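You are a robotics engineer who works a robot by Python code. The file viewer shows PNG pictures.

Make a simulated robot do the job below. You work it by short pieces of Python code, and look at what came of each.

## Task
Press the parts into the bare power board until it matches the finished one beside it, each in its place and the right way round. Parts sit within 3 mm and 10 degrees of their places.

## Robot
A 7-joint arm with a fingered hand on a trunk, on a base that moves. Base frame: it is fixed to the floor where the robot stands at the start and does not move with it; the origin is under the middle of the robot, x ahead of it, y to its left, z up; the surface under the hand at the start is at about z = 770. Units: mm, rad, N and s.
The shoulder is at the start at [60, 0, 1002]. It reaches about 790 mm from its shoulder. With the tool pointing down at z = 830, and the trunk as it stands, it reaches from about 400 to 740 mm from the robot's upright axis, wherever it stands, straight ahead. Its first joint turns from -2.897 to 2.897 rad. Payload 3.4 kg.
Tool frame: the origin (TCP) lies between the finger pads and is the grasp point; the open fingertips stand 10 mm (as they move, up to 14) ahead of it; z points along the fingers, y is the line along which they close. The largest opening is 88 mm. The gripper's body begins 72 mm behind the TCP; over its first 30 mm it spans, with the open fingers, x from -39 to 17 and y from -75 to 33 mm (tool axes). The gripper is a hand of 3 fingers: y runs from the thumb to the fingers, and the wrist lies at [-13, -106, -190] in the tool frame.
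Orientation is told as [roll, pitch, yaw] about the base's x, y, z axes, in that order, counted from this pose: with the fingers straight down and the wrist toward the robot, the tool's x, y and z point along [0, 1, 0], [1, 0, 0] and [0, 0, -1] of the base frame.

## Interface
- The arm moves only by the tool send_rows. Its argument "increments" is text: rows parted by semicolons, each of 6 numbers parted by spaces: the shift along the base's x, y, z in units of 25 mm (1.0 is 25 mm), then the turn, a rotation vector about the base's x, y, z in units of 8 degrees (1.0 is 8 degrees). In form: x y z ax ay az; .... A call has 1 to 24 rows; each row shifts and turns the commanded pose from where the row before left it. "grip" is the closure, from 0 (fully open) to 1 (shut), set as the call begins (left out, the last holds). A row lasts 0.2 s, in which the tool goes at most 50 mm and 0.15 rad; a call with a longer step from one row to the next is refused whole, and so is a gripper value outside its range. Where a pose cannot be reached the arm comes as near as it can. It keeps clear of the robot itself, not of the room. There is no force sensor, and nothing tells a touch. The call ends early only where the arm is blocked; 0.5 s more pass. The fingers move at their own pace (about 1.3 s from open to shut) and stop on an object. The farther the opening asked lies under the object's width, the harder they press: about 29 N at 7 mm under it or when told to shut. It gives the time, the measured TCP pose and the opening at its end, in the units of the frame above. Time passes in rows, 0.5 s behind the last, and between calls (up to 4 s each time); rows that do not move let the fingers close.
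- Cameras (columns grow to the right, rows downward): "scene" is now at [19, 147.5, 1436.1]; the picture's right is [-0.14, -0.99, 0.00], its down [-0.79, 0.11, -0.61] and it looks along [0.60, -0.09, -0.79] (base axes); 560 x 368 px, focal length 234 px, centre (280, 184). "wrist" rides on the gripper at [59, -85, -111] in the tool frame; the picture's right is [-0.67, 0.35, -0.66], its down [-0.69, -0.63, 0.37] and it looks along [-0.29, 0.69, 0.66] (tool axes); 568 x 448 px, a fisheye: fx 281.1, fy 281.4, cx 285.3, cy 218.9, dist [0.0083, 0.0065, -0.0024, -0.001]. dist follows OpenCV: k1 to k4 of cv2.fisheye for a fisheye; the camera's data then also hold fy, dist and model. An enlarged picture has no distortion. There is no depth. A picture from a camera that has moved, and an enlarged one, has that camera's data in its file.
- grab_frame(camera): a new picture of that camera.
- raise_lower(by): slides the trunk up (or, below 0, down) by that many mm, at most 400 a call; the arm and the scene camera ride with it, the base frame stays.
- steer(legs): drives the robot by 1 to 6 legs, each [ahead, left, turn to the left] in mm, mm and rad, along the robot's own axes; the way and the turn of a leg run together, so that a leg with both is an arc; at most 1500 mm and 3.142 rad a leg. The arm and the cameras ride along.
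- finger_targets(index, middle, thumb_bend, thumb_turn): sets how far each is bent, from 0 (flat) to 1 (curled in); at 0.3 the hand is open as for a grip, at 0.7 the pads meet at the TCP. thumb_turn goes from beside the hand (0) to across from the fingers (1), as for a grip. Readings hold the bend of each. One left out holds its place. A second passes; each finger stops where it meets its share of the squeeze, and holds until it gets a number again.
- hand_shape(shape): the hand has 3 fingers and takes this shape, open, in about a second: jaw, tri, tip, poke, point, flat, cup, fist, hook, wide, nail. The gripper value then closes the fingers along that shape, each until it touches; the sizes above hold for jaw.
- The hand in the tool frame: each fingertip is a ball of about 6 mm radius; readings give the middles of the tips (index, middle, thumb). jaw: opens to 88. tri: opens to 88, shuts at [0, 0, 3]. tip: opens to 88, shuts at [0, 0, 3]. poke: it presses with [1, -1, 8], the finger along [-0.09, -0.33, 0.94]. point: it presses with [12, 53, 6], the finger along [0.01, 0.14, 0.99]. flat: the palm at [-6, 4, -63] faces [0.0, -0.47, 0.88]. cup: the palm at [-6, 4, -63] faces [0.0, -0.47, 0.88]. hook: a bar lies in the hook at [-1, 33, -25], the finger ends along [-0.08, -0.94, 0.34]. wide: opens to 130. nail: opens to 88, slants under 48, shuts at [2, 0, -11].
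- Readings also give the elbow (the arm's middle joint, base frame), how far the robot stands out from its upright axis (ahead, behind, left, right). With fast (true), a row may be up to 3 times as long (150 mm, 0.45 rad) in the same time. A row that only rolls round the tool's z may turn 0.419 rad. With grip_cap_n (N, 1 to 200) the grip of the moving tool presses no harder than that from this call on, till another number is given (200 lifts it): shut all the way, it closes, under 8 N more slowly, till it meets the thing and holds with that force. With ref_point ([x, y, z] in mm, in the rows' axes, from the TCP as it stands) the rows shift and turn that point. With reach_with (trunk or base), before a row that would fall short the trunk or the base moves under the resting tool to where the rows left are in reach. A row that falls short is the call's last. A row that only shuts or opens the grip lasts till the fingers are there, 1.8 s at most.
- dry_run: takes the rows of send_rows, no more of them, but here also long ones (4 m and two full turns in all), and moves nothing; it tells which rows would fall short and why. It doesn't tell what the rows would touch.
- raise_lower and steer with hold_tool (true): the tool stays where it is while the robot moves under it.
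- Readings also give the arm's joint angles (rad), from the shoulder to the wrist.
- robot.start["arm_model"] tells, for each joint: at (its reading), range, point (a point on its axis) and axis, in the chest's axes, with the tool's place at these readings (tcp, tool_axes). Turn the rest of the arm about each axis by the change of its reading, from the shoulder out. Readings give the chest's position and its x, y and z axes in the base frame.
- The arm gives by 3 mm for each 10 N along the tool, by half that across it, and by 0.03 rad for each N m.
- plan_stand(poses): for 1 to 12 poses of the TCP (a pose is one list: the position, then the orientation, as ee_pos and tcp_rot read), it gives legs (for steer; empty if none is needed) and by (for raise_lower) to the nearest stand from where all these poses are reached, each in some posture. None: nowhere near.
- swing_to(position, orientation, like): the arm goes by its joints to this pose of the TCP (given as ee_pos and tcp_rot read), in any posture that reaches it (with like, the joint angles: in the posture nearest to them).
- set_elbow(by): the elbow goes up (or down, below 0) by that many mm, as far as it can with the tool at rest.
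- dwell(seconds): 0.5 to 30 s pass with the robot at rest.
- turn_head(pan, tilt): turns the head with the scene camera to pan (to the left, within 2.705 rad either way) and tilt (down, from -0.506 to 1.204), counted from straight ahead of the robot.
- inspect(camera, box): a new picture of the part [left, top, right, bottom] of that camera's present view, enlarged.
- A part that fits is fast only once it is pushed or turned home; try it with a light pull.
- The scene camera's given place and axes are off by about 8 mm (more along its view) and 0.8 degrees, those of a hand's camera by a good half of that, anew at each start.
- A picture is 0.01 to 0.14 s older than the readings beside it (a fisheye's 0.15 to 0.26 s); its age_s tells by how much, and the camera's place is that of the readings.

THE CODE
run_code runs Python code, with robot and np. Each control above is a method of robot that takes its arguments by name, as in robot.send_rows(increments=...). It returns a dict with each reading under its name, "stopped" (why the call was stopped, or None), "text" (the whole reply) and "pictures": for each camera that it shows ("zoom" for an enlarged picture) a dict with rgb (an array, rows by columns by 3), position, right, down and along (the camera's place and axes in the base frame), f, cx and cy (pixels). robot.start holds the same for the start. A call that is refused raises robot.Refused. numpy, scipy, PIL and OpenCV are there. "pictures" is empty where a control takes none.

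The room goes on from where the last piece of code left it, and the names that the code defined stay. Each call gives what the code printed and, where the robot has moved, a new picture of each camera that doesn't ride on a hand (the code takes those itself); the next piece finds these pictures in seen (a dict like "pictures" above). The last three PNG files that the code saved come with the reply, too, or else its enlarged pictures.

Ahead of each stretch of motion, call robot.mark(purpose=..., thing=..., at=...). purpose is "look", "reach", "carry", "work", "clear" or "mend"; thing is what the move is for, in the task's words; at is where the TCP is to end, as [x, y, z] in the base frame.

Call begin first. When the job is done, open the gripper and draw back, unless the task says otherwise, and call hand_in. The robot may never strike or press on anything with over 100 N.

Request:
begin()

```text
The code runs in /workdir/runs/start0.
clock: 0.0
ee_pos: [409.3, 35.5, 1044.8]
tcp_rot: [0.0, 0.0, 0.001]
gripper_width: 87.4
shape: jaw
bend: [0.3, 0.3, 0.3, 0.97]
fingertips: [[4.9, 50.0, 1.2], [-9.6, 50.0, 3.3], [0.3, -49.9, 1.1]]
joint angles: [-0.003, -0.386, 0.07, 2.133, -0.03, 0.75, 0.093]
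elbow: [-4.8, 2.9, 1256.7]
trunk travel left (down, up): [-475.0, 115.0]
robot x, y, heading: [2.5, -1.3, -0.002]
stands out: [474.0, 245.0, 238.0, 237.0]
chest position: [-0.7, 0.3, 1001.0]
chest axes: [[1.0, 0.0, 0.0007], [0.0, 1.0, -0.0006], [-0.0007, 0.0006, 1.0]]
head pan, tilt: [-0.14, 0.92]
at 0 s; pictures: scene
```

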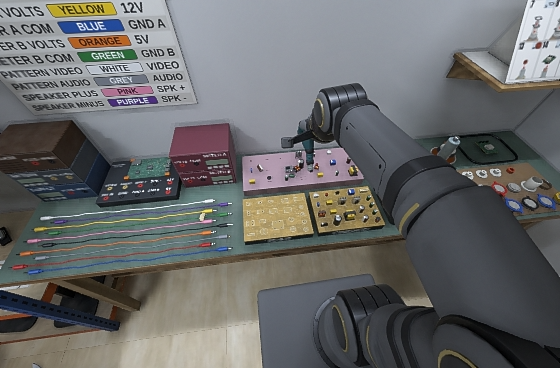

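```python
from PIL import Image
print(robot.start.keys())
print(robot.start['text'])
for k,v in robot.start['pictures'].items():
    print(k,{a:b for a,b in v.items() if a!='rgb'})
print(robot.start['arm_model'])
r=robot.inspect(camera='scene',box=[230,140,400,252])
print(r['text'])
print({a:b for a,b in r['pictures']['zoom'].items() if a!='rgb'}, r['pictures']['zoom']['rgb'].shape)
Image.fromarray(r['pictures']['zoom']['rgb']).save('a.png')
r=robot.grab_frame(camera='wrist')
print(r['text'])
print({a:b for a,b in r['pictures']['wrist'].items() if a!='rgb'})
Image.fromarray(r['pictures']['wrist']['rgb']).save('b.png')
```

```text
dict_keys(['stopped', 'text', 'clock', 'ee_pos', 'tcp_rot', 'gripper_width', 'shape', 'bend', 'fingertips', 'joint angles', 'elbow', 'trunk travel left (down, up)', 'robot x, y, heading', 'stands out', 'chest position', 'chest axes', 'head pan, tilt', 'pictures', 'arm_model'])
clock: 0.0
ee_pos: [409.3, 35.5, 1044.8]
tcp_rot: [0.0, 0.0, 0.001]
gripper_width: 87.4
shape: jaw
bend: [0.3, 0.3, 0.3, 0.97]
fingertips: [[4.9, 50.0, 1.2], [-9.6, 50.0, 3.3], [0.3, -49.9, 1.1]]
joint angles: [-0.003, -0.386, 0.07, 2.133, -0.03, 0.75, 0.093]
elbow: [-4.8, 2.9, 1256.7]
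trunk travel left (down, up): [-475.0, 115.0]
robot x, y, heading: [2.5, -1.3, -0.002]
stands out: [474.0, 245.0, 238.0, 237.0]
chest position: [-0.7, 0.3, 1001.0]
chest axes: [[1.0, 0.0, 0.0007], [0.0, 1.0, -0.0006], [-0.0007, 0.0006, 1.0]]
head pan, tilt: [-0.14, 0.92]
scene {'position': array([  19. ,  147.5, 1436.1]), 'right': array([-1.394e-01, -9.902e-01,  5.000e-04]), 'down': array([-0.787 ,  0.1105, -0.607 ]), 'along': array([ 0.6011, -0.085 , -0.7947]), 'f': 234.0, 'cx': 280.0, 'cy': 184.0, 'age_s': 0.018}
wrist {'position': array([ 325.5,   95.7, 1155.5]), 'right': array([ 0.3478, -0.6697,  0.6561]), 'down': array([-0.6301, -0.6851, -0.3652]), 'along': array([ 0.6942, -0.2865, -0.6604]), 'f': 281.1, 'cx': 285.3, 'cy': 218.9, 'fy': 281.4, 'dist': array([ 0.0083,  0.0065, -0.0024, -0.001 ]), 'model': 'fisheye', 'age_s': 0.243}
{'at': [-0.00401, -0.38572, 0.06999, 2.13262, -0.03002, 0.74997, 0.09268], 'range': [[-2.86234, 2.86234], [-1.46608, 2.05949], [-2.56563, 2.56563], [0.03491, 2.56563], [-2.86234, 2.86234], [-2.00713, 2.00713], [-3.00197, 3.00197]], 'point': [[60.6, -0.5, -153.2], [60.7, -0.6, 0.3], [31.4, -0.7, 72.7], [-5.5, 1.4, 254.5], [98.2, 9.0, 270.6], [305.6, 22.3, 233.3], [347.7, 22.3, 177.4]], 'axis': [[-0.0007, 0.0006, -1.0], [-0.004, 1.0, 0.0006], [-0.3756, -0.002, 0.9268], [-0.0688, 0.9973, -0.0257], [0.9823, 0.0632, -0.1765], [-0.074, 0.9957, -0.0551], [0.6013, 0.0004, -0.799]], 'slides': [False, False, False, False, False, False, False], 'tcp': [411.4, 35.1, 43.5], 'tool_axes': [[0.0, 1.0, 0.0005], [1.0, 0.0, -0.0007], [-0.0007, 0.0005, -1.0]]}
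3.29 times; it has an f, cx and cy of its own
{'position': array([  19. ,  147.5, 1436.1]), 'right': array([-1.394e-01, -9.902e-01,  5.000e-04]), 'down': array([-0.787 ,  0.1105, -0.607 ]), 'along': array([ 0.6011, -0.085 , -0.7947]), 'f': 768.8, 'cx': 165.0, 'cy': 144.6, 'age_s': 0.018} (368, 560, 3)
taken
{'position': array([ 325.5,   95.7, 1155.5]), 'right': array([ 0.3478, -0.6697,  0.6561]), 'down': array([-0.6301, -0.6851, -0.3652]), 'along': array([ 0.6942, -0.2865, -0.6604]), 'f': 281.1, 'cx': 285.3, 'cy': 218.9, 'fy': 281.4, 'dist': array([ 0.0083,  0.0065, -0.0024, -0.001 ]), 'model': 'fisheye', 'age_s': 0.243}
at 0 s; pictures: a.png, b.png
```

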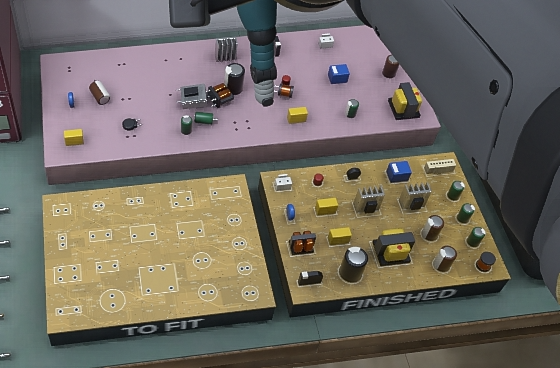

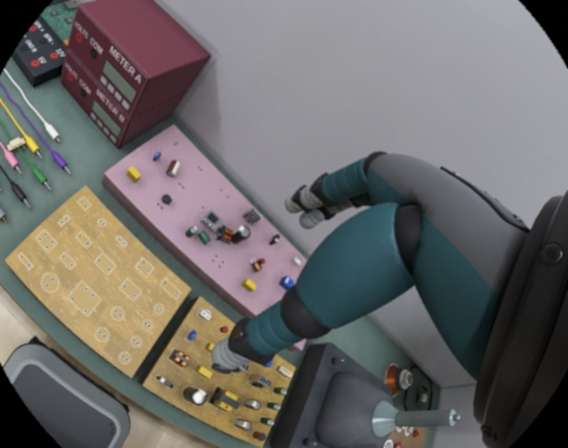

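```python
import pickle, cv2
def zoom(cam,box,name=None,up=2):
    r=robot.inspect(camera=cam,box=box)
    p=r['pictures']['zoom']
    if name:
        im=Image.fromarray(p['rgb'])
        if up!=1: im=im.resize((int(im.width*up),int(im.height*up)),Image.LANCZOS)
        im.save(name)
    return p
Z={}
Z['fin']=zoom('scene',[303,180,393,239],'a.png')
Z['bare']=zoom('scene',[235,187,325,246],'b.png')
Z['foamL']=zoom('scene',[238,143,328,202],'c.png')
Z['foamR']=zoom('scene',[285,140,375,199])
for k,p in Z.items(): print(k,p['f'],p['cx'],p['cy'],p['rgb'].shape)
```

```text
fin 1455.9 -143.1 25.3 (368, 560, 3)
bare 1455.9 280.0 -18.2 (368, 560, 3)
foamL 1455.9 261.3 255.6 (368, 560, 3)
foamR 1455.9 -31.1 274.2 (368, 560, 3)
at 0 s; pictures: a.png, b.png, c.png
```

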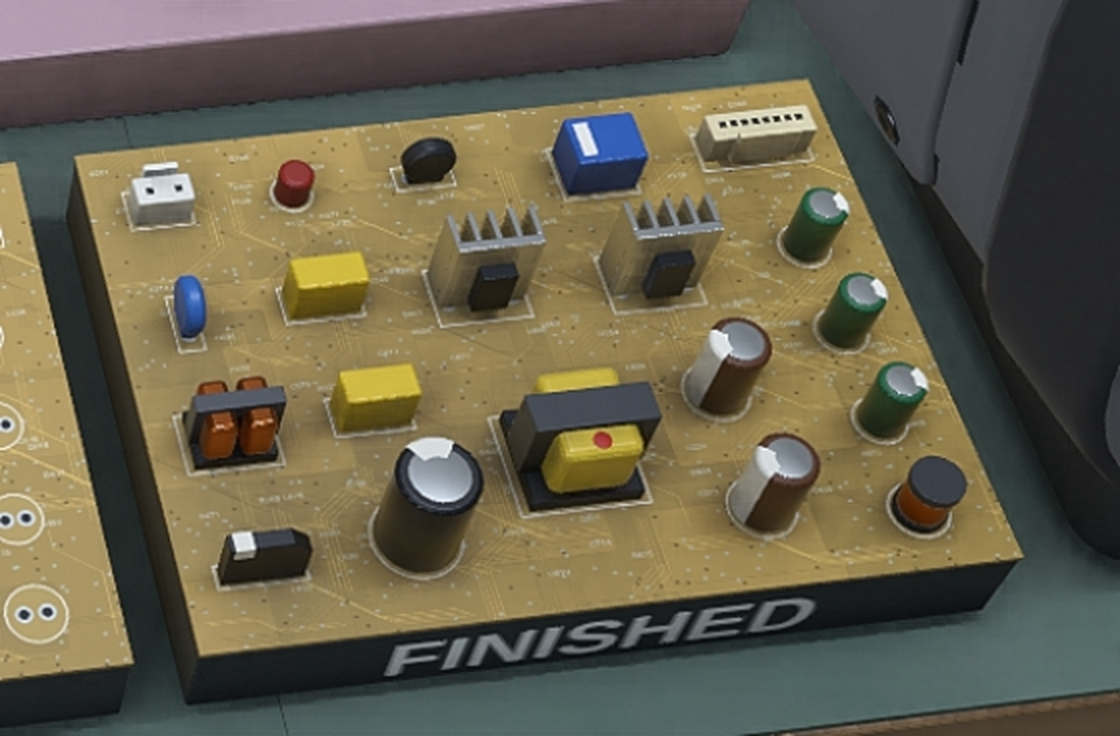

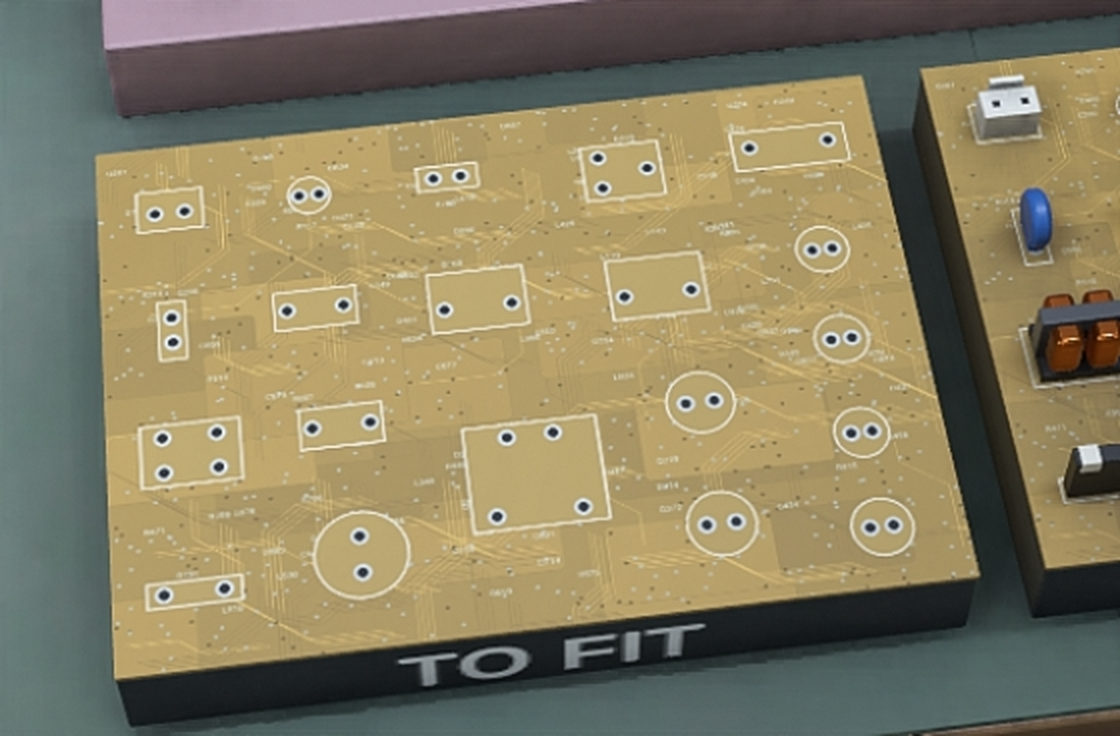

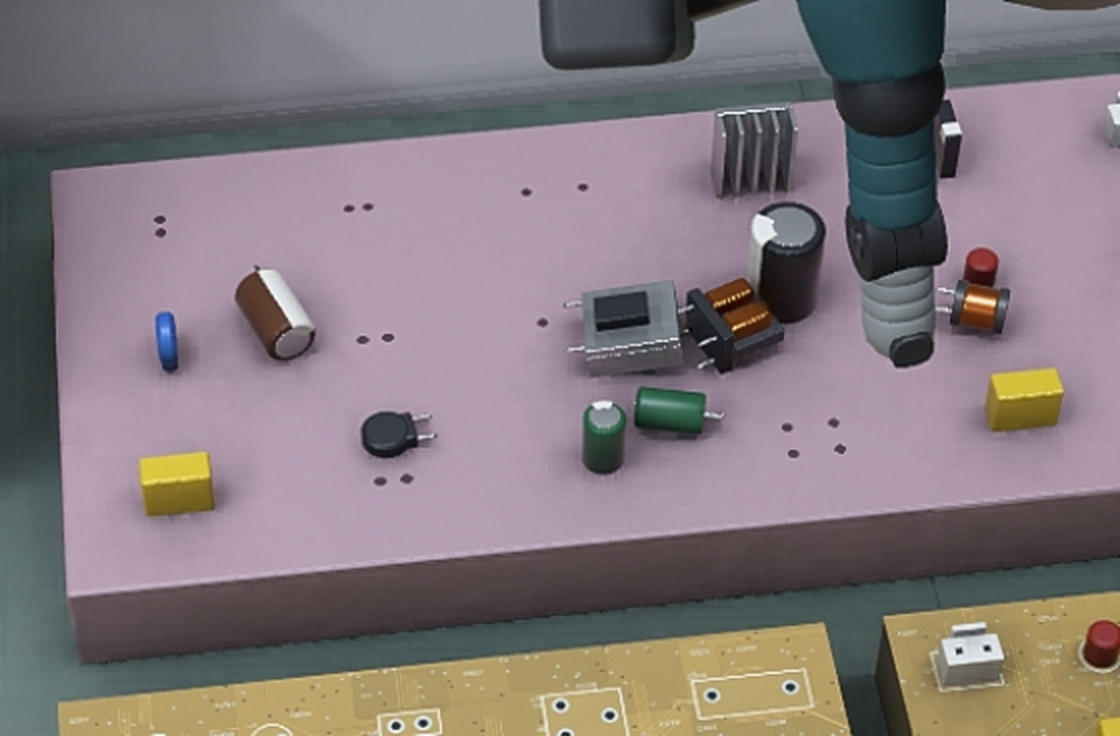

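```python
im=Image.fromarray(Z['foamR']['rgb']); im.resize((1120,736),Image.LANCZOS).save('a.png')
p=zoom('wrist',[100,110,320,330],'b.png')
print({a:b for a,b in p.items() if a!='rgb'},p['rgb'].shape)
p=zoom('scene',[140,160,280,252],'c.png')
```

```text
{'position': array([ 325.5,   95.7, 1155.5]), 'right': array([ 0.3478, -0.6697,  0.6561]), 'down': array([-0.6301, -0.6851, -0.3652]), 'along': array([ 0.6942, -0.2865, -0.6604]), 'f': 584.1, 'cx': 485.5, 'cy': 280.6, 'age_s': 0.243} (568, 568, 3)
at 0 s; pictures: a.png, b.png, c.png
```

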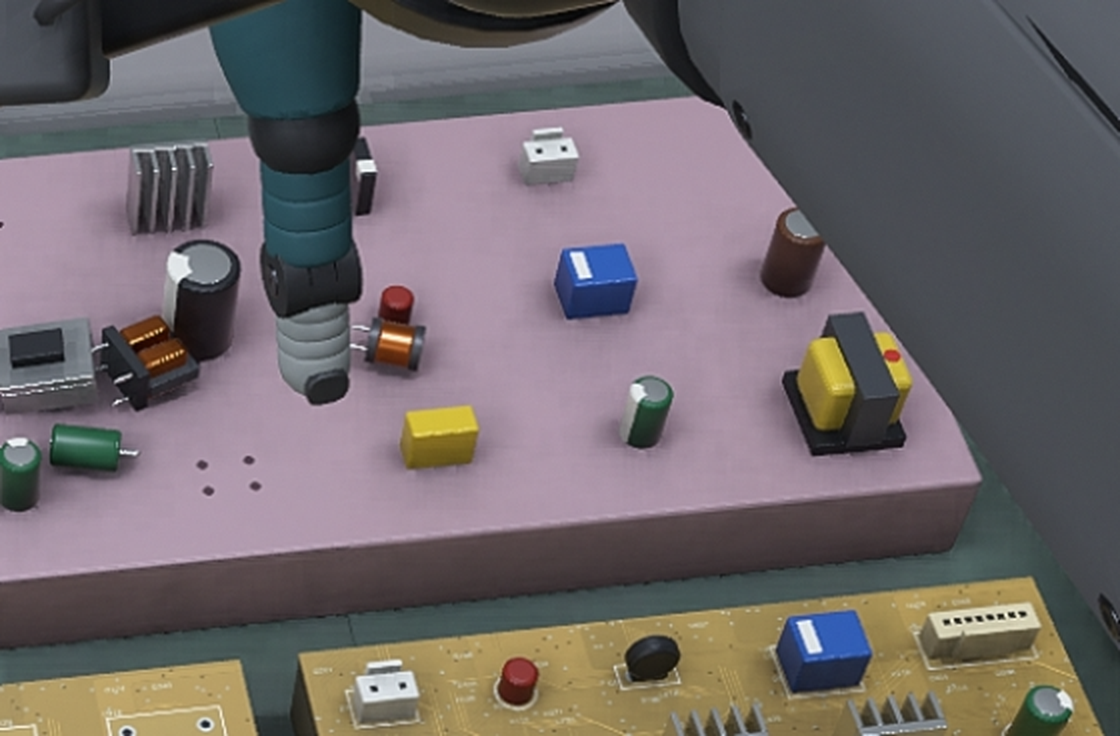

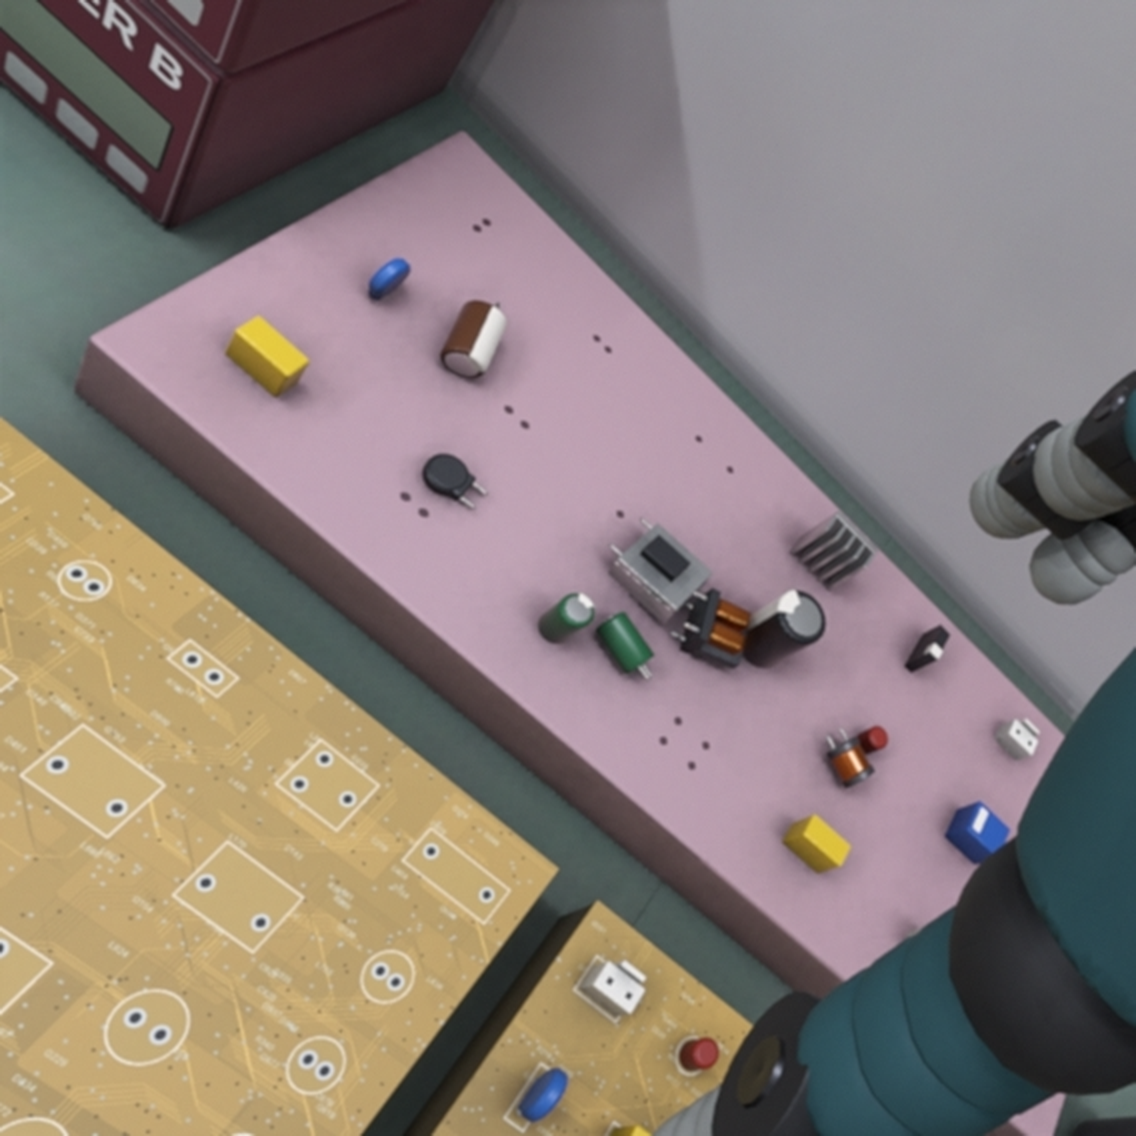

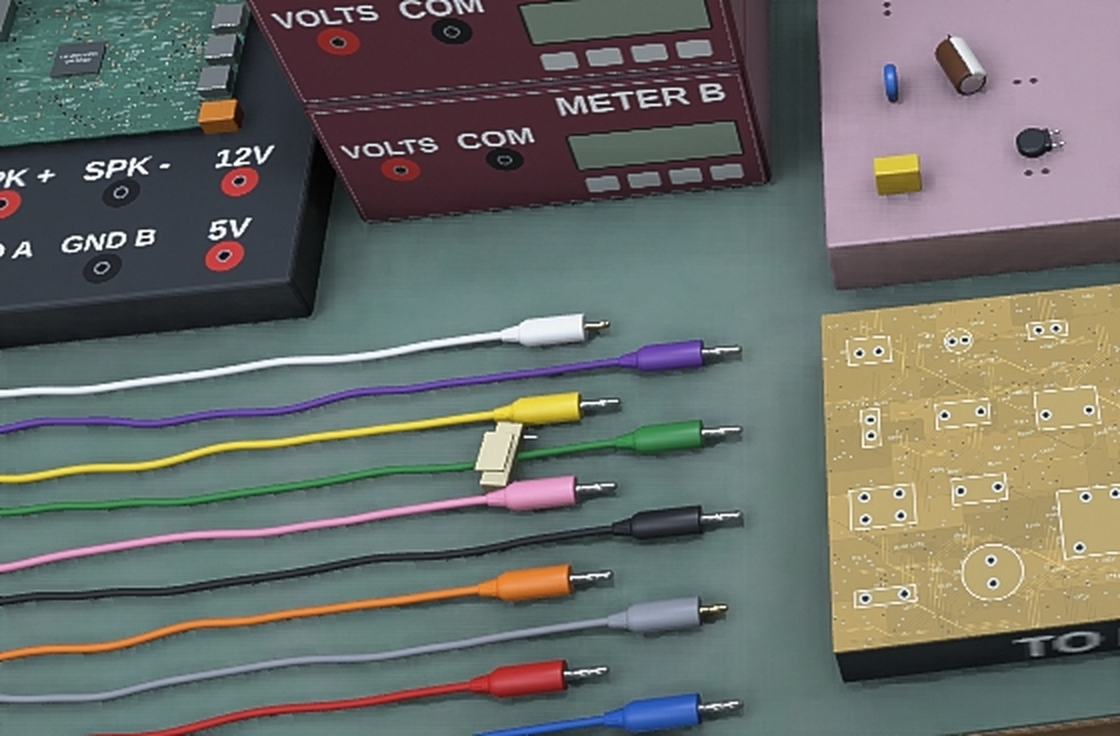

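```python
import numpy as np, cv2, pickle
from scipy.spatial.transform import Rotation as Rot
from scipy.optimize import least_squares
np.set_printoptions(precision=2,suppress=True,linewidth=160)
def camR(p):
    M=np.array([p['right'],p['down'],p['along']],float).T
    U,S,Vt=np.linalg.svd(M); return U@Vt
def ray(p,u,v):
    d=camR(p)@np.array([(u-p['cx'])/p['f'],(v-p['cy'])/p['f'],1.0]); return np.array(p['position'],float),d/np.linalg.norm(d)
def onz(p,u,v,z):
    o,d=ray(p,u,v); return o+d*(z-o[2])/d[2]
def proj(p,X):
    X=np.atleast_2d(X); q=(X-np.array(p['position']))@camR(p)
    return np.c_[p['f']*q[:,0]/q[:,2]+p['cx'],p['f']*q[:,1]/q[:,2]+p['cy']]
def tri(rays):
    A=np.zeros((3,3));b=np.zeros(3)
    for o,d in rays:
        P=np.eye(3)-np.outer(d,d);A+=P;b+=P@o
    X=np.linalg.solve(A,b)
    return X,[np.linalg.norm(np.cross(X-o,d)) for o,d in rays]
W0=zoom('wrist',[100,110,320,330])
W0b=zoom('wrist',[0,180,200,380],'a.png')
for nm,s,w in [('board BR',(863,75),(557,869)),('hdr hole R',(827.5,140),(487,895)),('hs1 L',(444,310),(58,764))]:
    print(nm,tri([ray(Z['bare'],s[0]/2,s[1]/2),ray(W0,w[0]/2,w[1]/2)]))
for nm,s,w in [('foam FL',(69,598),(92,340)),('foam BL',(51,171),(464,130)),('hole',(380,481),(405,496)),('hole',(840,449),(691,766))]:
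    print(nm,tri([ray(Z['foamL'],s[0]/2,s[1]/2),ray(W0,w[0]/2,w[1]/2)]))
print(tri([ray(Z['foamL'],81/2,662/2),ray(W0,76/2,388/2)]))
```

```text
board BR (array([502.4 ,  -8.41, 724.5 ]), [np.float64(3.935462889774015), np.float64(3.9354628897740795)])
hdr hole R (array([477.39,   7.78, 730.46]), [np.float64(3.877514604818289), np.float64(3.877514604818247)])
hs1 L (array([423.81, 127.85, 756.93]), [np.float64(6.309212811830639), np.float64(6.309212811830572)])
foam FL (array([511.13, 210.91, 778.21]), [np.float64(7.190852302283995), np.float64(7.190852302283943)])
foam BL (array([644.49, 202.33, 812.78]), [np.float64(6.6411627886309414), np.float64(6.641162788631218)])
hole (array([548.79, 120.95, 765.3 ]), [np.float64(7.171304517825117), np.float64(7.171304517825087)])
hole (array([582.71, -32.96, 703.67]), [np.float64(2.498601824613387), np.float64(2.498601824613362)])
(array([513.5 , 212.04, 742.93]), [np.float64(7.2591407397067975), np.float64(7.259140739706639)])
at 0 s; pictures: a.png
```

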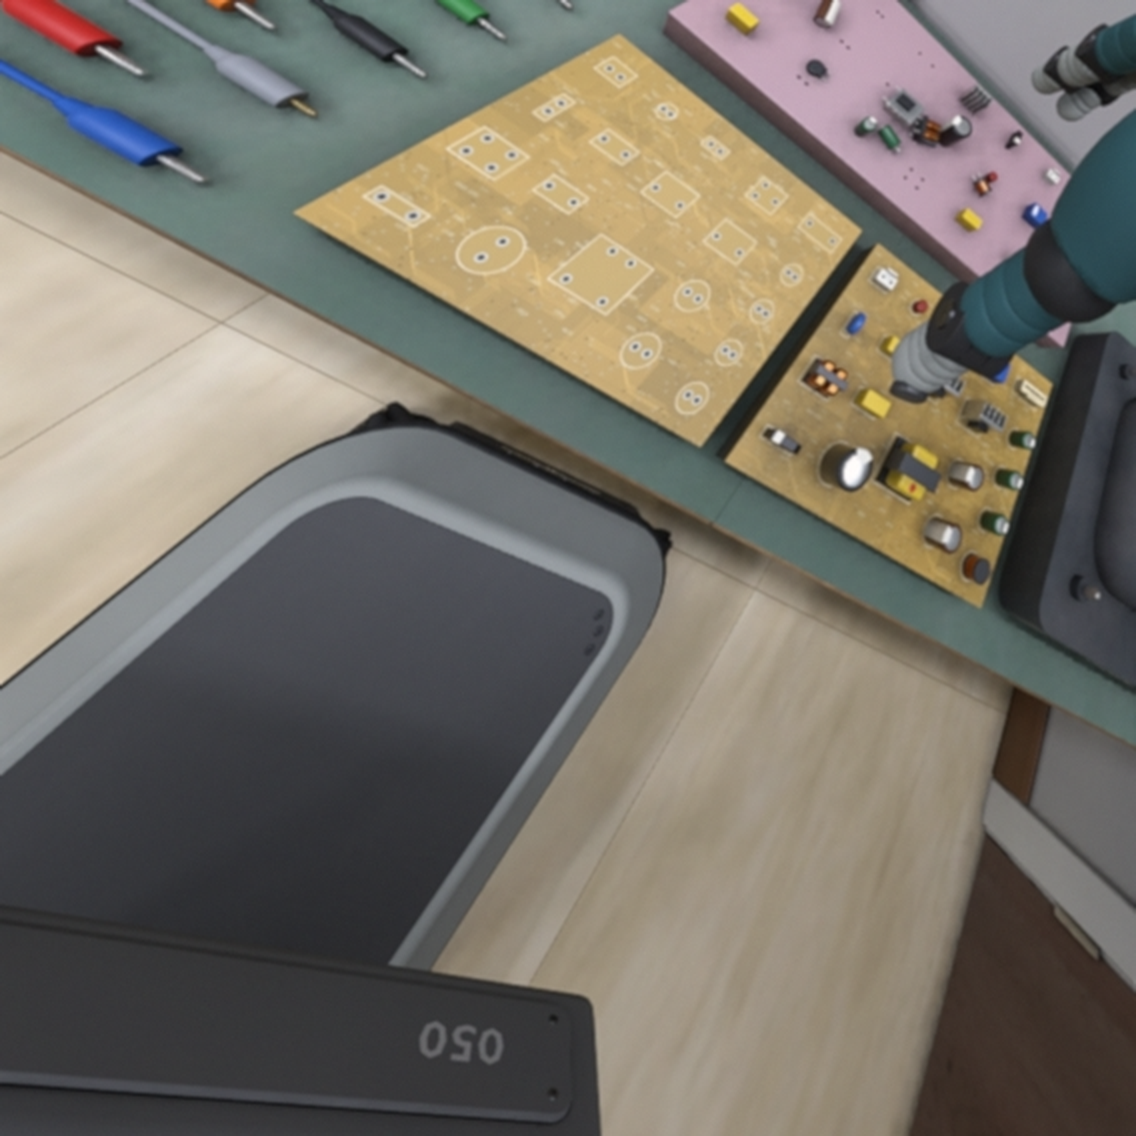

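```python
from PIL import ImageDraw
def ortho(p,z,xr,yr,res=4,P=None):
    # picture up = +x, left = +y
    xs=np.arange(xr[1],xr[0],-1/res); ys=np.arange(yr[1],yr[0],-1/res)
    Y,X=np.meshgrid(ys,xs)
    pts=np.c_[X.ravel(),Y.ravel(),np.full(X.size,z)]
    uv=proj(p,pts)-0.5
    m=uv.reshape(X.shape+(2,)).astype(np.float32)
    return cv2.remap(p['rgb'],m[...,0],m[...,1],cv2.INTER_CUBIC)
def grid(img,xr,yr,res,step=20):
    im=Image.fromarray(img); d=ImageDraw.Draw(im)
    for x in range(int(np.ceil(xr[0]/step)*step),int(xr[1])+1,step):
        v=(xr[1]-x)*res; d.line([(0,v),(10,v)],fill=(255,0,0)); d.text((12,v-5),str(x),fill=(255,0,0))
    for y in range(int(np.ceil(yr[0]/step)*step),int(yr[1])+1,step):
        u=(yr[1]-y)*res; d.line([(u,0),(u,10)],fill=(255,0,0)); d.text((u-8,12),str(y),fill=(255,0,0))
    return im
xr,yr=(280,480),(0,240)
grid(ortho(Z['bare'],800,xr,yr,4),xr,yr,4).save('a.png')
xr,yr=(280,480),(-220,20)
grid(ortho(Z['fin'],800,xr,yr,4),xr,yr,4).save('b.png')
xr,yr=(460,680),(-220,240)
a=ortho(Z['foamL'],800,xr,yr,3); b=ortho(Z['foamR'],800,xr,yr,3)
a[:,a.shape[1]//2:]=b[:,a.shape[1]//2:]
grid(a,xr,yr,3).save('c.png')
```

```text
at 0 s; pictures: a.png, b.png, c.png
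```

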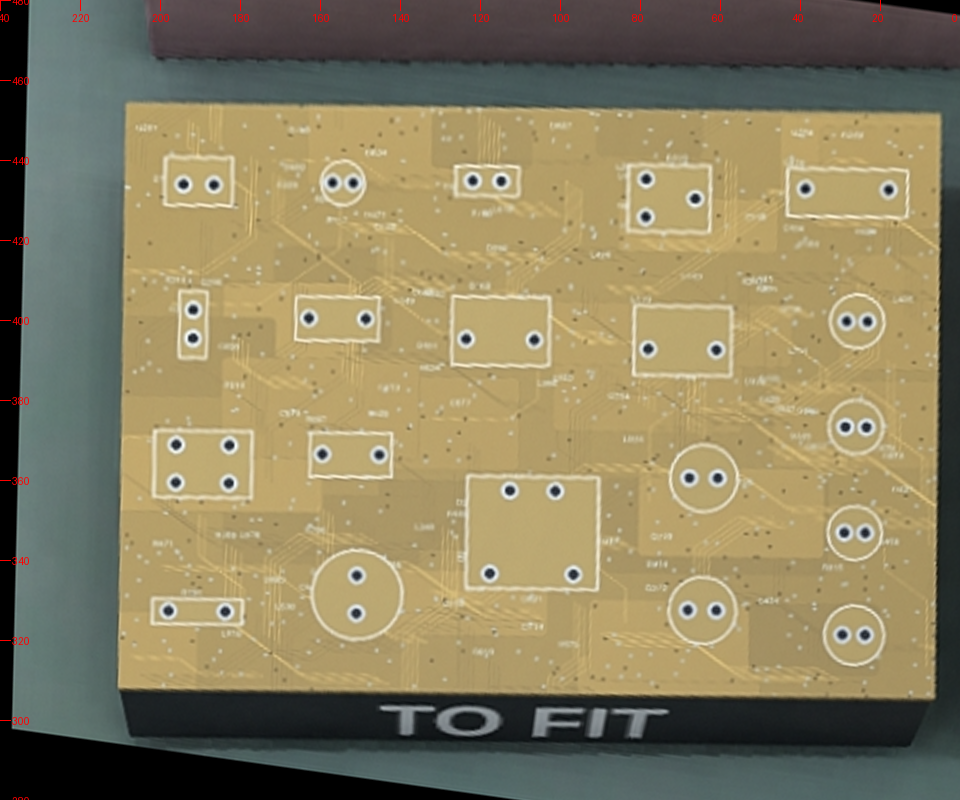

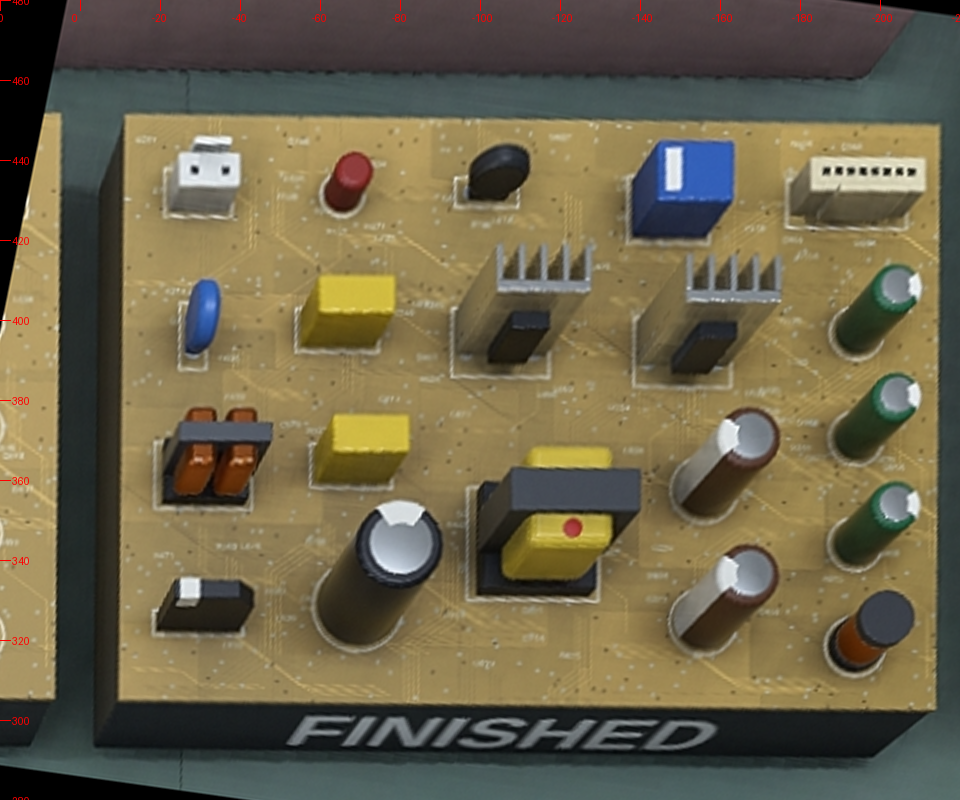

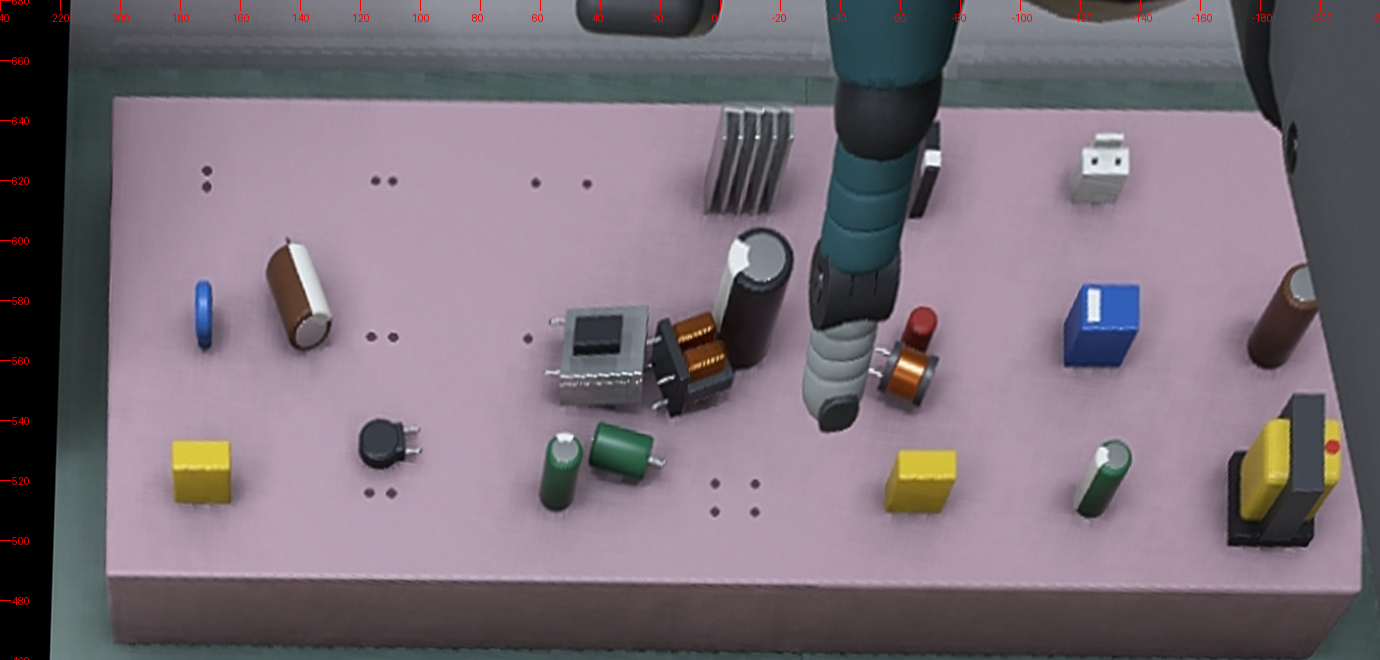

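```python
R0=np.array([[0,1,0],[1,0,0],[0,0,-1]],float).T
def Rt(rpy): return Rot.from_euler('xyz',rpy).as_matrix()@R0
def rpy_of(R): return Rot.from_matrix(R@R0.T).as_euler('xyz')
def Ryt(yaw,tilt=0,pitch=0):
    # yaw (deg) about base z, tilt (deg) about tool y, pitch about tool x
    return Rot.from_euler('z',yaw,degrees=True).as_matrix()@R0@Rot.from_euler('y',tilt,degrees=True).as_matrix()@Rot.from_euler('x',pitch,degrees=True).as_matrix()
AM=robot.start['arm_model']
q0=np.array(AM['at']);rng=np.array(AM['range']);PT=np.array(AM['point']);AX=np.array(AM['axis']);AX/=np.linalg.norm(AX,axis=1)[:,None]
T0=np.array(AM['tcp']);TA=np.array(AM['tool_axes']).T
def fk(q,full=False):
    R=np.eye(3);t=np.zeros(3);pts=[];axs=[]
    for i in range(7):
        pts.append(R@PT[i]+t);axs.append(R@AX[i])
        Ri=Rot.from_rotvec(AX[i]*(q[i]-q0[i])).as_matrix()
        t=t+R@(PT[i]-Ri@PT[i]);R=R@Ri
    if full: return R@T0+t,R@TA,np.array(pts),np.array(axs)
    return R@T0+t,R@TA
def ik(p,R,chest,qs=None,w=0.02):
    qs=q0 if qs is None else qs
    def f(q):
        a,b=fk(q)
        return np.r_[(a+chest-p)/10,Rot.from_matrix(b@R.T).as_rotvec()*30,w*(q-qs)]
    s=least_squares(f,np.clip(qs,rng[:,0]+.06,rng[:,1]-.06),bounds=(rng[:,0]+.05,rng[:,1]-.05))
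    return s.x,np.linalg.norm(s.fun[:6])*10
poses={'b near y0':([340,60,790],Ryt(0)),'b near y90':([340,60,790],Ryt(90)),'b near y-90':([340,60,790],Ryt(-90)),
'b nearL y-90':([342,190,790],Ryt(-90)),'b nearL y90':([342,190,790],Ryt(90)),
'hs y90 t+':([413,65,790],Ryt(90,45)),'hs y90 t-':([413,65,790],Ryt(90,-45)),'hs y-90 t+':([413,65,790],Ryt(-90,45)),'hs y-90 t-':([413,65,790],Ryt(-90,-45)),
'drum y0 t+':([336,20,790],Ryt(0,45)),'drum y0 t-':([336,20,790],Ryt(0,-45)),
'f far y0':([648,-130,790],Ryt(0)),'f far y90':([648,-70,790],Ryt(90)),'f far y-90':([648,-70,790],Ryt(-90)),
'f R y90':([590,-200,790],Ryt(90)),'f R y-90':([590,-200,790],Ryt(-90)),
'f t+':([585,30,790],Ryt(0,45)),'f t-':([585,30,790],Ryt(0,-45)),
'hdr':([420,330,760],Ryt(0,-45)),'hdr+':([420,330,760],Ryt(0,45))}
for ch in ([0,0,1001],[-60,0,1001],[-60,0,1100]):
    print(ch)
    for k,(p,R) in poses.items():
        q,e=ik(np.array(p,float),R,np.array(ch,float))
        print('  %-14s'%k,q,round(e,1),'wrist',(np.array(p)+R@[-13,-106,-190]).round())
print(robot.plan_stand(poses=[list(p)+list(rpy_of(R)) for k,(p,R) in list(poses.items())[:5]+list(poses.items())[11:18]]))
```

```text
[0, 0, 1001]
  b near y0      [-1.    0.24 -0.73  2.52 -2.64  0.08  2.95] 54.8 wrist [234.  47. 980.]
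  b near y90     [ 1.27  0.77  1.18  2.31 -0.11  0.61 -1.64] 0.0 wrist [353. -46. 980.]
  b near y-90    [-0.75  0.39 -0.2   2.23 -0.57  0.98  2.55] 0.0 wrist [327. 166. 980.]
  b nearL y-90   [ 1.3  -1.42  1.73  1.85  0.81  1.42  1.7 ] 0.0 wrist [329. 296. 980.]
  b nearL y90    [ 0.81  0.81  1.18  2.27 -0.28  0.37 -1.15] 0.0 wrist [355.  84. 980.]
  hs y90 t+      [ 0.38  1.12  0.47  1.25  0.23  1.55 -1.38] 0.0 wrist [557. -41. 915.]
  hs y90 t-      [-1.32  1.77 -1.3   2.52 -0.32 -1.96  0.27] 4.4 wrist [288. -41. 934.]
  hs y-90 t+     [-0.52  0.54  0.16  2.36  1.62 -1.05  0.74] 0.0 wrist [269. 171. 915.]
  hs y-90 t-     [-0.52  1.08 -0.3   1.19 -0.2   1.76  1.61] 0.0 wrist [538. 171. 934.]
  drum y0 t+     [-0.34  0.81 -0.88  2.52  1.92  1.51 -1.82] 15.8 wrist [ 230. -124.  915.]
  drum y0 t-     [-2.14  1.51 -1.27  2.52  1.09  0.51 -0.19] 9.7 wrist [230. 145. 934.]
  f far y0       [ 0.46  0.94  0.27  1.26  0.    0.34 -0.37] 0.0 wrist [ 542. -143.  980.]
  f far y90      [ 0.39  1.52  0.95  0.24 -0.32  1.53 -1.8 ] 40.8 wrist [ 661. -176.  980.]
  f far y-90     [-0.09  1.48 -0.23  0.24 -0.42  1.48  1.69] 0.7 wrist [635.  36. 980.]
  f R y90        [ 0.63  1.55  1.15  0.24 -0.57  1.68 -1.96] 38.6 wrist [ 603. -306.  980.]
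  f R y-90       [-0.1   1.09 -0.52  1.08 -0.23  0.95  1.56] 0.0 wrist [577. -94. 980.]
  f t+           [ 0.99  1.21  0.98  1.64  0.21  0.27 -0.55] 0.0 wrist [ 479. -114.  915.]
  f t-           [-0.74  0.93 -0.5   1.58 -1.05  0.59  1.09] 0.0 wrist [479. 155. 934.]
  hdr            [-1.2   1.21 -0.25  1.04 -0.72  1.3   1.14] 0.0 wrist [314. 455. 904.]
  hdr+           [-0.19  0.79  0.45  2.15 -0.01 -0.67  0.64] 0.0 wrist [314. 186. 885.]
[-60, 0, 1001]
  b near y0      [-0.62  0.22 -0.42  2.52  0.27 -0.21 -0.04] 5.5 wrist [234.  47. 980.]
  b near y90     [ 0.97  0.75  0.95  2.06  0.08  0.69 -1.77] 0.0 wrist [353. -46. 980.]
  b near y-90    [-0.82  0.54 -0.38  2.01 -0.46  0.98  2.35] 0.0 wrist [327. 166. 980.]
  b nearL y-90   [ 1.53 -1.42  1.76  1.63  0.77  1.42  1.7 ] 0.0 wrist [329. 296. 980.]
  b nearL y90    [ 0.65  0.84  1.03  2.02 -0.11  0.49 -1.33] 0.0 wrist [355.  84. 980.]
  hs y90 t+      [ 0.22  1.41  0.45  0.65  0.23  1.82 -1.3 ] 0.0 wrist [557. -41. 915.]
  hs y90 t-      [ 0.23  0.5   0.09  2.31 -1.22 -0.77 -0.66] 0.0 wrist [288. -41. 934.]
  hs y-90 t+     [-0.44  0.62  0.13  2.17  1.59 -1.01  0.6 ] 0.0 wrist [269. 171. 915.]
  hs y-90 t-     [-0.5   1.38 -0.56  0.67 -0.    1.96  1.43] 5.8 wrist [538. 171. 934.]
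  drum y0 t+     [ 0.42  0.52 -0.07  2.4   1.75  0.95 -1.84] 0.0 wrist [ 230. -124.  915.]
  drum y0 t-     [-0.47  0.46  0.1   2.38 -1.63  0.97  1.74] 0.0 wrist [230. 145. 934.]
  f far y0       [ 0.32  1.23  0.18  0.7   0.04  0.59 -0.34] 0.0 wrist [ 542. -143.  980.]
  f far y90      [ 0.37  1.53  0.99  0.24 -0.37  1.43 -1.78] 87.5 wrist [ 661. -176.  980.]
  f far y-90     [-0.03  1.48  0.22  0.24 -0.88  1.41  1.74] 49.3 wrist [635.  36. 980.]
  f R y90        [ 0.59  1.53  1.04  0.24 -0.46  1.57 -1.95] 81.5 wrist [ 603. -306.  980.]
  f R y-90       [ 0.17  1.48  0.07  0.24 -0.73  1.35  1.54] 7.5 wrist [577. -94. 980.]
  f t+           [ 0.71  1.22  0.77  1.29  0.48  0.44 -0.65] 0.0 wrist [ 479. -114.  915.]
  f t-           [-0.63  1.11 -0.51  1.22 -0.81  0.63  0.81] 0.0 wrist [479. 155. 934.]
  hdr            [-1.08  1.4  -0.32  0.68 -0.66  1.35  0.96] 0.0 wrist [314. 455. 904.]
  hdr+           [-0.08  0.89  0.5   1.93 -0.1  -0.51  0.61] 0.0 wrist [314. 186. 885.]
[-60, 0, 1100]
  b near y0      [-0.23  0.65 -0.03  2.43  0.21 -0.58  0.01] 0.0 wrist [234.  47. 980.]
  b near y90     [ 0.91  1.1   0.85  1.97 -0.27  0.53 -1.66] 0.0 wrist [353. -46. 980.]
  b near y-90    [-1.06  0.98 -0.65  1.92 -0.01  0.73  2.14] 0.0 wrist [327. 166. 980.]
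  b nearL y-90   [-1.06  1.05 -0.42  1.54 -0.11  1.06  2.4 ] 0.0 wrist [329. 296. 980.]
  b nearL y90    [ 0.56  1.14  0.88  1.93 -0.4   0.34 -1.26] 0.0 wrist [355.  84. 980.]
  hs y90 t+      [ 0.16  1.79  0.69  0.24 -0.06  1.86 -1.33] 9.8 wrist [557. -41. 915.]
  hs y90 t-      [ 0.21  0.89  0.06  2.15 -1.04 -0.87 -0.95] 0.0 wrist [288. -41. 934.]
  hs y-90 t+     [-0.49  0.99  0.08  2.    1.45 -1.01  0.83] 0.0 wrist [269. 171. 915.]
  hs y-90 t-     [-0.4   1.69 -0.47  0.34 -0.01  1.96  1.53] 11.7 wrist [538. 171. 934.]
  drum y0 t+     [ 0.4   0.94 -0.07  2.22  1.94  1.03 -2.1 ] 0.0 wrist [ 230. -124.  915.]
  drum y0 t-     [-0.49  0.87  0.06  2.22 -1.81  1.01  2.04] 0.0 wrist [230. 145. 934.]
  f far y0       [ 0.3   1.55  0.19  0.43  0.04  0.54 -0.39] 0.0 wrist [ 542. -143.  980.]
  f far y90      [ 0.37  1.68  0.98  0.24 -0.38  1.29 -1.87] 95.8 wrist [ 661. -176.  980.]
  f far y-90     [-0.04  1.64  0.07  0.24 -0.75  1.25  1.82] 58.7 wrist [635.  36. 980.]
  f R y90        [ 0.58  1.68  1.03  0.24 -0.48  1.43 -2.03] 89.5 wrist [ 603. -306.  980.]
  f R y-90       [ 0.15  1.65 -0.06  0.24 -0.62  1.19  1.64] 17.5 wrist [577. -94. 980.]
  f t+           [ 0.13  1.35 -0.17  1.08 -1.46 -0.84  1.95] 0.0 wrist [ 479. -114.  915.]
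  f t-           [-0.63  1.42 -0.59  1.04 -0.7   0.58  0.91] 0.0 wrist [479. 155. 934.]
  hdr            [-0.92  1.79  0.33  0.24 -1.32  1.45  1.02] 9.7 wrist [314. 455. 904.]
  hdr+           [-0.12  1.24  0.44  1.73 -0.2  -0.63  0.58] 0.0 wrist [314. 186. 885.]
{'stopped': None, 'text': 'legs: [[150.0, -150.0, 0.0]]\nby: -200.0', 'legs': [[150.0, -150.0, 0.0]], 'by': -200.0, 'pictures': {}}
at 0 s; pictures: scene
```

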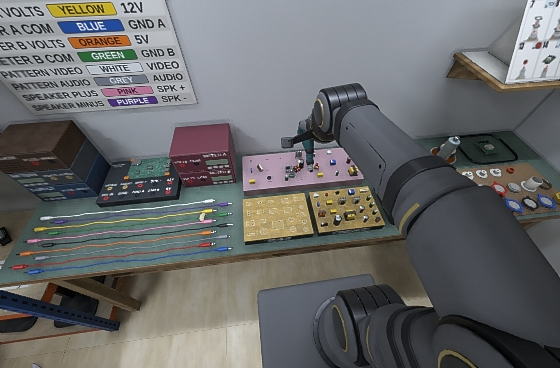

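```python
import time
FE=dict(fx=281.1,fy=281.4,cx=285.3,cy=218.9,d=np.array([0.0083,0.0065,-0.0024,-0.001]))
CAL={'wrist':np.zeros(6),'scene':np.zeros(6)}   # rotvec, shift in camera axes
STATE={'r':robot.start}
class View:
    def __init__(s,cam):
        s.cam=cam; r=robot.grab_frame(camera=cam); p=r['pictures'][cam]
        s.full=p; s.R0=camR(p); s.p0=np.array(p['position'],float); s.tiles=[]; s.obs={}
        st=STATE['r']; s.tp=np.array(st['ee_pos'],float); s.tR=Rt(st['tcp_rot']); s.tips=np.array(st['fingertips']); s.q=st['joint angles']
        s.adj=np.zeros(6); s.epoch=STATE.get('epoch',0)
    def pose(s,c=None):
        c=CAL[s.cam] if c is None else c
        R=s.R0@Rot.from_rotvec(c[:3]).as_matrix(); p=s.p0+s.R0@c[3:]
        return R@Rot.from_rotvec(s.adj[:3]).as_matrix(), p+R@s.adj[3:]
    def tocam(s,X):
        R,p=s.pose(); return (np.atleast_2d(X)-p)@R
    def px(s,q):
        if s.cam=='scene': return np.c_[234*q[:,0]/q[:,2]+280,234*q[:,1]/q[:,2]+184]
        r=np.hypot(q[:,0],q[:,1]); th=np.arctan2(r,q[:,2]); d=FE['d']
        td=th*(1+d[0]*th**2+d[1]*th**4+d[2]*th**6+d[3]*th**8)/np.maximum(r,1e-9)
        return np.c_[FE['fx']*q[:,0]*td+FE['cx'],FE['fy']*q[:,1]*td+FE['cy']]
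    def shoot(s,X,pad=4):
        uv=s.px(s.tocam(X)); W,H=(560,368) if s.cam=='scene' else (568,448)
        a=uv.min(0)-pad;b=uv.max(0)+pad
        c=(a+b)/2; h=np.maximum((b-a)/2,[46,30] if s.cam=='scene' else [40,40]); a=c-h;b=c+h
        box=[int(max(0,a[0])),int(max(0,a[1])),int(min(W,b[0]+1)),int(min(H,b[1]+1))]
        if box[2]-box[0]<20 or box[3]-box[1]<20: return None
        try: t=robot.inspect(camera=s.cam,box=box)['pictures']['zoom']
        except robot.Refused as e: print('refused',box,e); return None
        s.tiles.append(t); return t
    def cover(s,xr,yr,z,n=(2,3)):
        xs=np.linspace(*xr,n[0]+1); ys=np.linspace(*yr,n[1]+1)
        for i in range(n[0]):
            for j in range(n[1]):
                s.shoot([[x,y,z] for x in xs[i:i+2] for y in ys[j:j+2]])
    def sample(s,q,shape):
        out=np.zeros(shape+(3,),np.uint8); m=s.px(q).reshape(shape+(2,)).astype(np.float32)-0.5
        out=cv2.remap(s.full['rgb'],m[...,0],m[...,1],cv2.INTER_CUBIC)
        zz=np.maximum(q[:,2],1e-6)
        for t in sorted(s.tiles,key=lambda t:t['f']):
            u=(t['f']*q[:,0]/zz+t['cx']-.5).reshape(shape).astype(np.float32); v=(t['f']*q[:,1]/zz+t['cy']-.5).reshape(shape).astype(np.float32)
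            H,W=t['rgb'].shape[:2]; ok=(u>2)&(u<W-3)&(v>2)&(v<H-3)
            if ok.any(): out[ok]=cv2.remap(t['rgb'],np.clip(u,-5,W+5),np.clip(v,-5,H+5),cv2.INTER_CUBIC)[ok]
        return out
    def ortho(s,xr,yr,z,res=4):
        xs=xr[1]-np.arange(int((xr[1]-xr[0])*res))/res; ys=yr[1]-np.arange(int((yr[1]-yr[0])*res))/res
        Y,X=np.meshgrid(ys,xs)
        return s.sample(s.tocam(np.c_[X.ravel(),Y.ravel(),np.full(X.size,z)]),X.shape)
    def onz(s,d,z):
        R,p=s.pose(); d=R@d; return p+d*(z-p[2])/d[2]
HP={'white':[(183.5,184),(213.5,184.5)],'fuse':[(332,182.5),(353,183)],'ntc':[(472.5,180.5),(501,181)],'relay':[(646,179),(645.5,217),(695,198.5)],'hdr':[(805,189),(888,190)],
'var':[(193,309.5),(193,338)],'y1':[(309,318),(366,319)],'hs1':[(466,339),(534,340)],'hs2':[(648,349),(716,350)],'g1':[(846.5,321),(867.5,321.5)],'g2':[(845,427),(866,427.5)],'g3':[(844,532.5),(865,533)],
'choke':[(176,444.5),(229,445),(175.5,482.5),(228.5,483)],'y2':[(322,454),(379,455)],'trafo':[(509.5,490.5),(555,491),(489.5,573.5),(573,574.5)],'br1':[(689,477.5),(717.5,478)],'br2':[(687.5,610),(716,610.5)],
'bridge':[(168.5,611),(225,611.5)],'big':[(356.5,575),(356,613)],'drum':[(842,634.5),(865,635)]}
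H={}
sc=np.array([19,147.5,1436.1])
for k,l in HP.items():
    for i,(u,v) in enumerate(l):
        P=np.array([480-v/4,240-u/4,800]); H[k,i]=sc+(P-sc)*(1436.1-770)/(636.1)
def find_holes(V,z=770,show=None,xr=(305,490),yr=(-20,230),res=6):
    im=V.ortho(xr,yr,z,res); f=im.astype(np.float32); g=f[...,2]*0.5+f[...,1]*0.25+f[...,0]*0.25
    n=int(2.6*res); yy,xx=np.mgrid[-n:n+1,-n:n+1]; rr=np.hypot(xx,yy)/res
    T=np.where(rr<1.25,0.1,np.where(rr<2.2,1,0.6)).astype(np.float32); T=cv2.GaussianBlur(T,(0,0),res*0.2)
    m=cv2.matchTemplate(g,T,cv2.TM_CCOEFF_NORMED)
    pk=(m==cv2.dilate(m,np.ones((res*3,res*3))))&(m>0.68)
    out=[]
    for v,u in zip(*np.nonzero(pk)):
        if not(0<u<m.shape[1]-1 and 0<v<m.shape[0]-1): continue
        if g[v+n,u+n]>0.55*g[v:v+2*n,u:u+2*n].max(): continue
        du=0.5*(m[v,u-1]-m[v,u+1])/(m[v,u-1]-2*m[v,u]+m[v,u+1]); dv=0.5*(m[v-1,u]-m[v+1,u])/(m[v-1,u]-2*m[v,u]+m[v+1,u])
        out.append([xr[1]-(v+dv+n)/res,yr[1]-(u+du+n)/res,z,m[v,u]])
    out=np.array(out).reshape(-1,4)
    if show:
        I=grid(im,xr,yr,res); d=ImageDraw.Draw(I)
        for x,y,_,_ in out: u=(yr[1]-y)*res;v=(xr[1]-x)*res; d.ellipse([u-3,v-3,u+3,v+3],outline=(255,0,0))
        I.save(show)
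    return out
t=time.time()
VS0=View('scene'); VS0.cover((315,480),(-5,215),770,(2,2)); VS0.cover((315,480),(-235,-15),770,(2,2)); VS0.cover((500,690),(-240,215),780,(2,4)); VS0.cover((400,470),(290,370),750,(1,1))
V0=View('wrist'); V0.cover((310,485),(-15,225),770,(2,3)); V0.cover((310,485),(-235,-15),770,(2,2)); V0.cover((500,690),(-240,215),780,(2,4)); V0.cover((400,470),(290,370),750,(1,1))
print(time.time()-t)
hs=find_holes(VS0,show='a.png'); hw=find_holes(V0,show='b.png'); print(len(hs),len(hw),len(H))
```

```text
25.503227949142456
45 45 45
at 0 s; pictures: a.png, b.png
```

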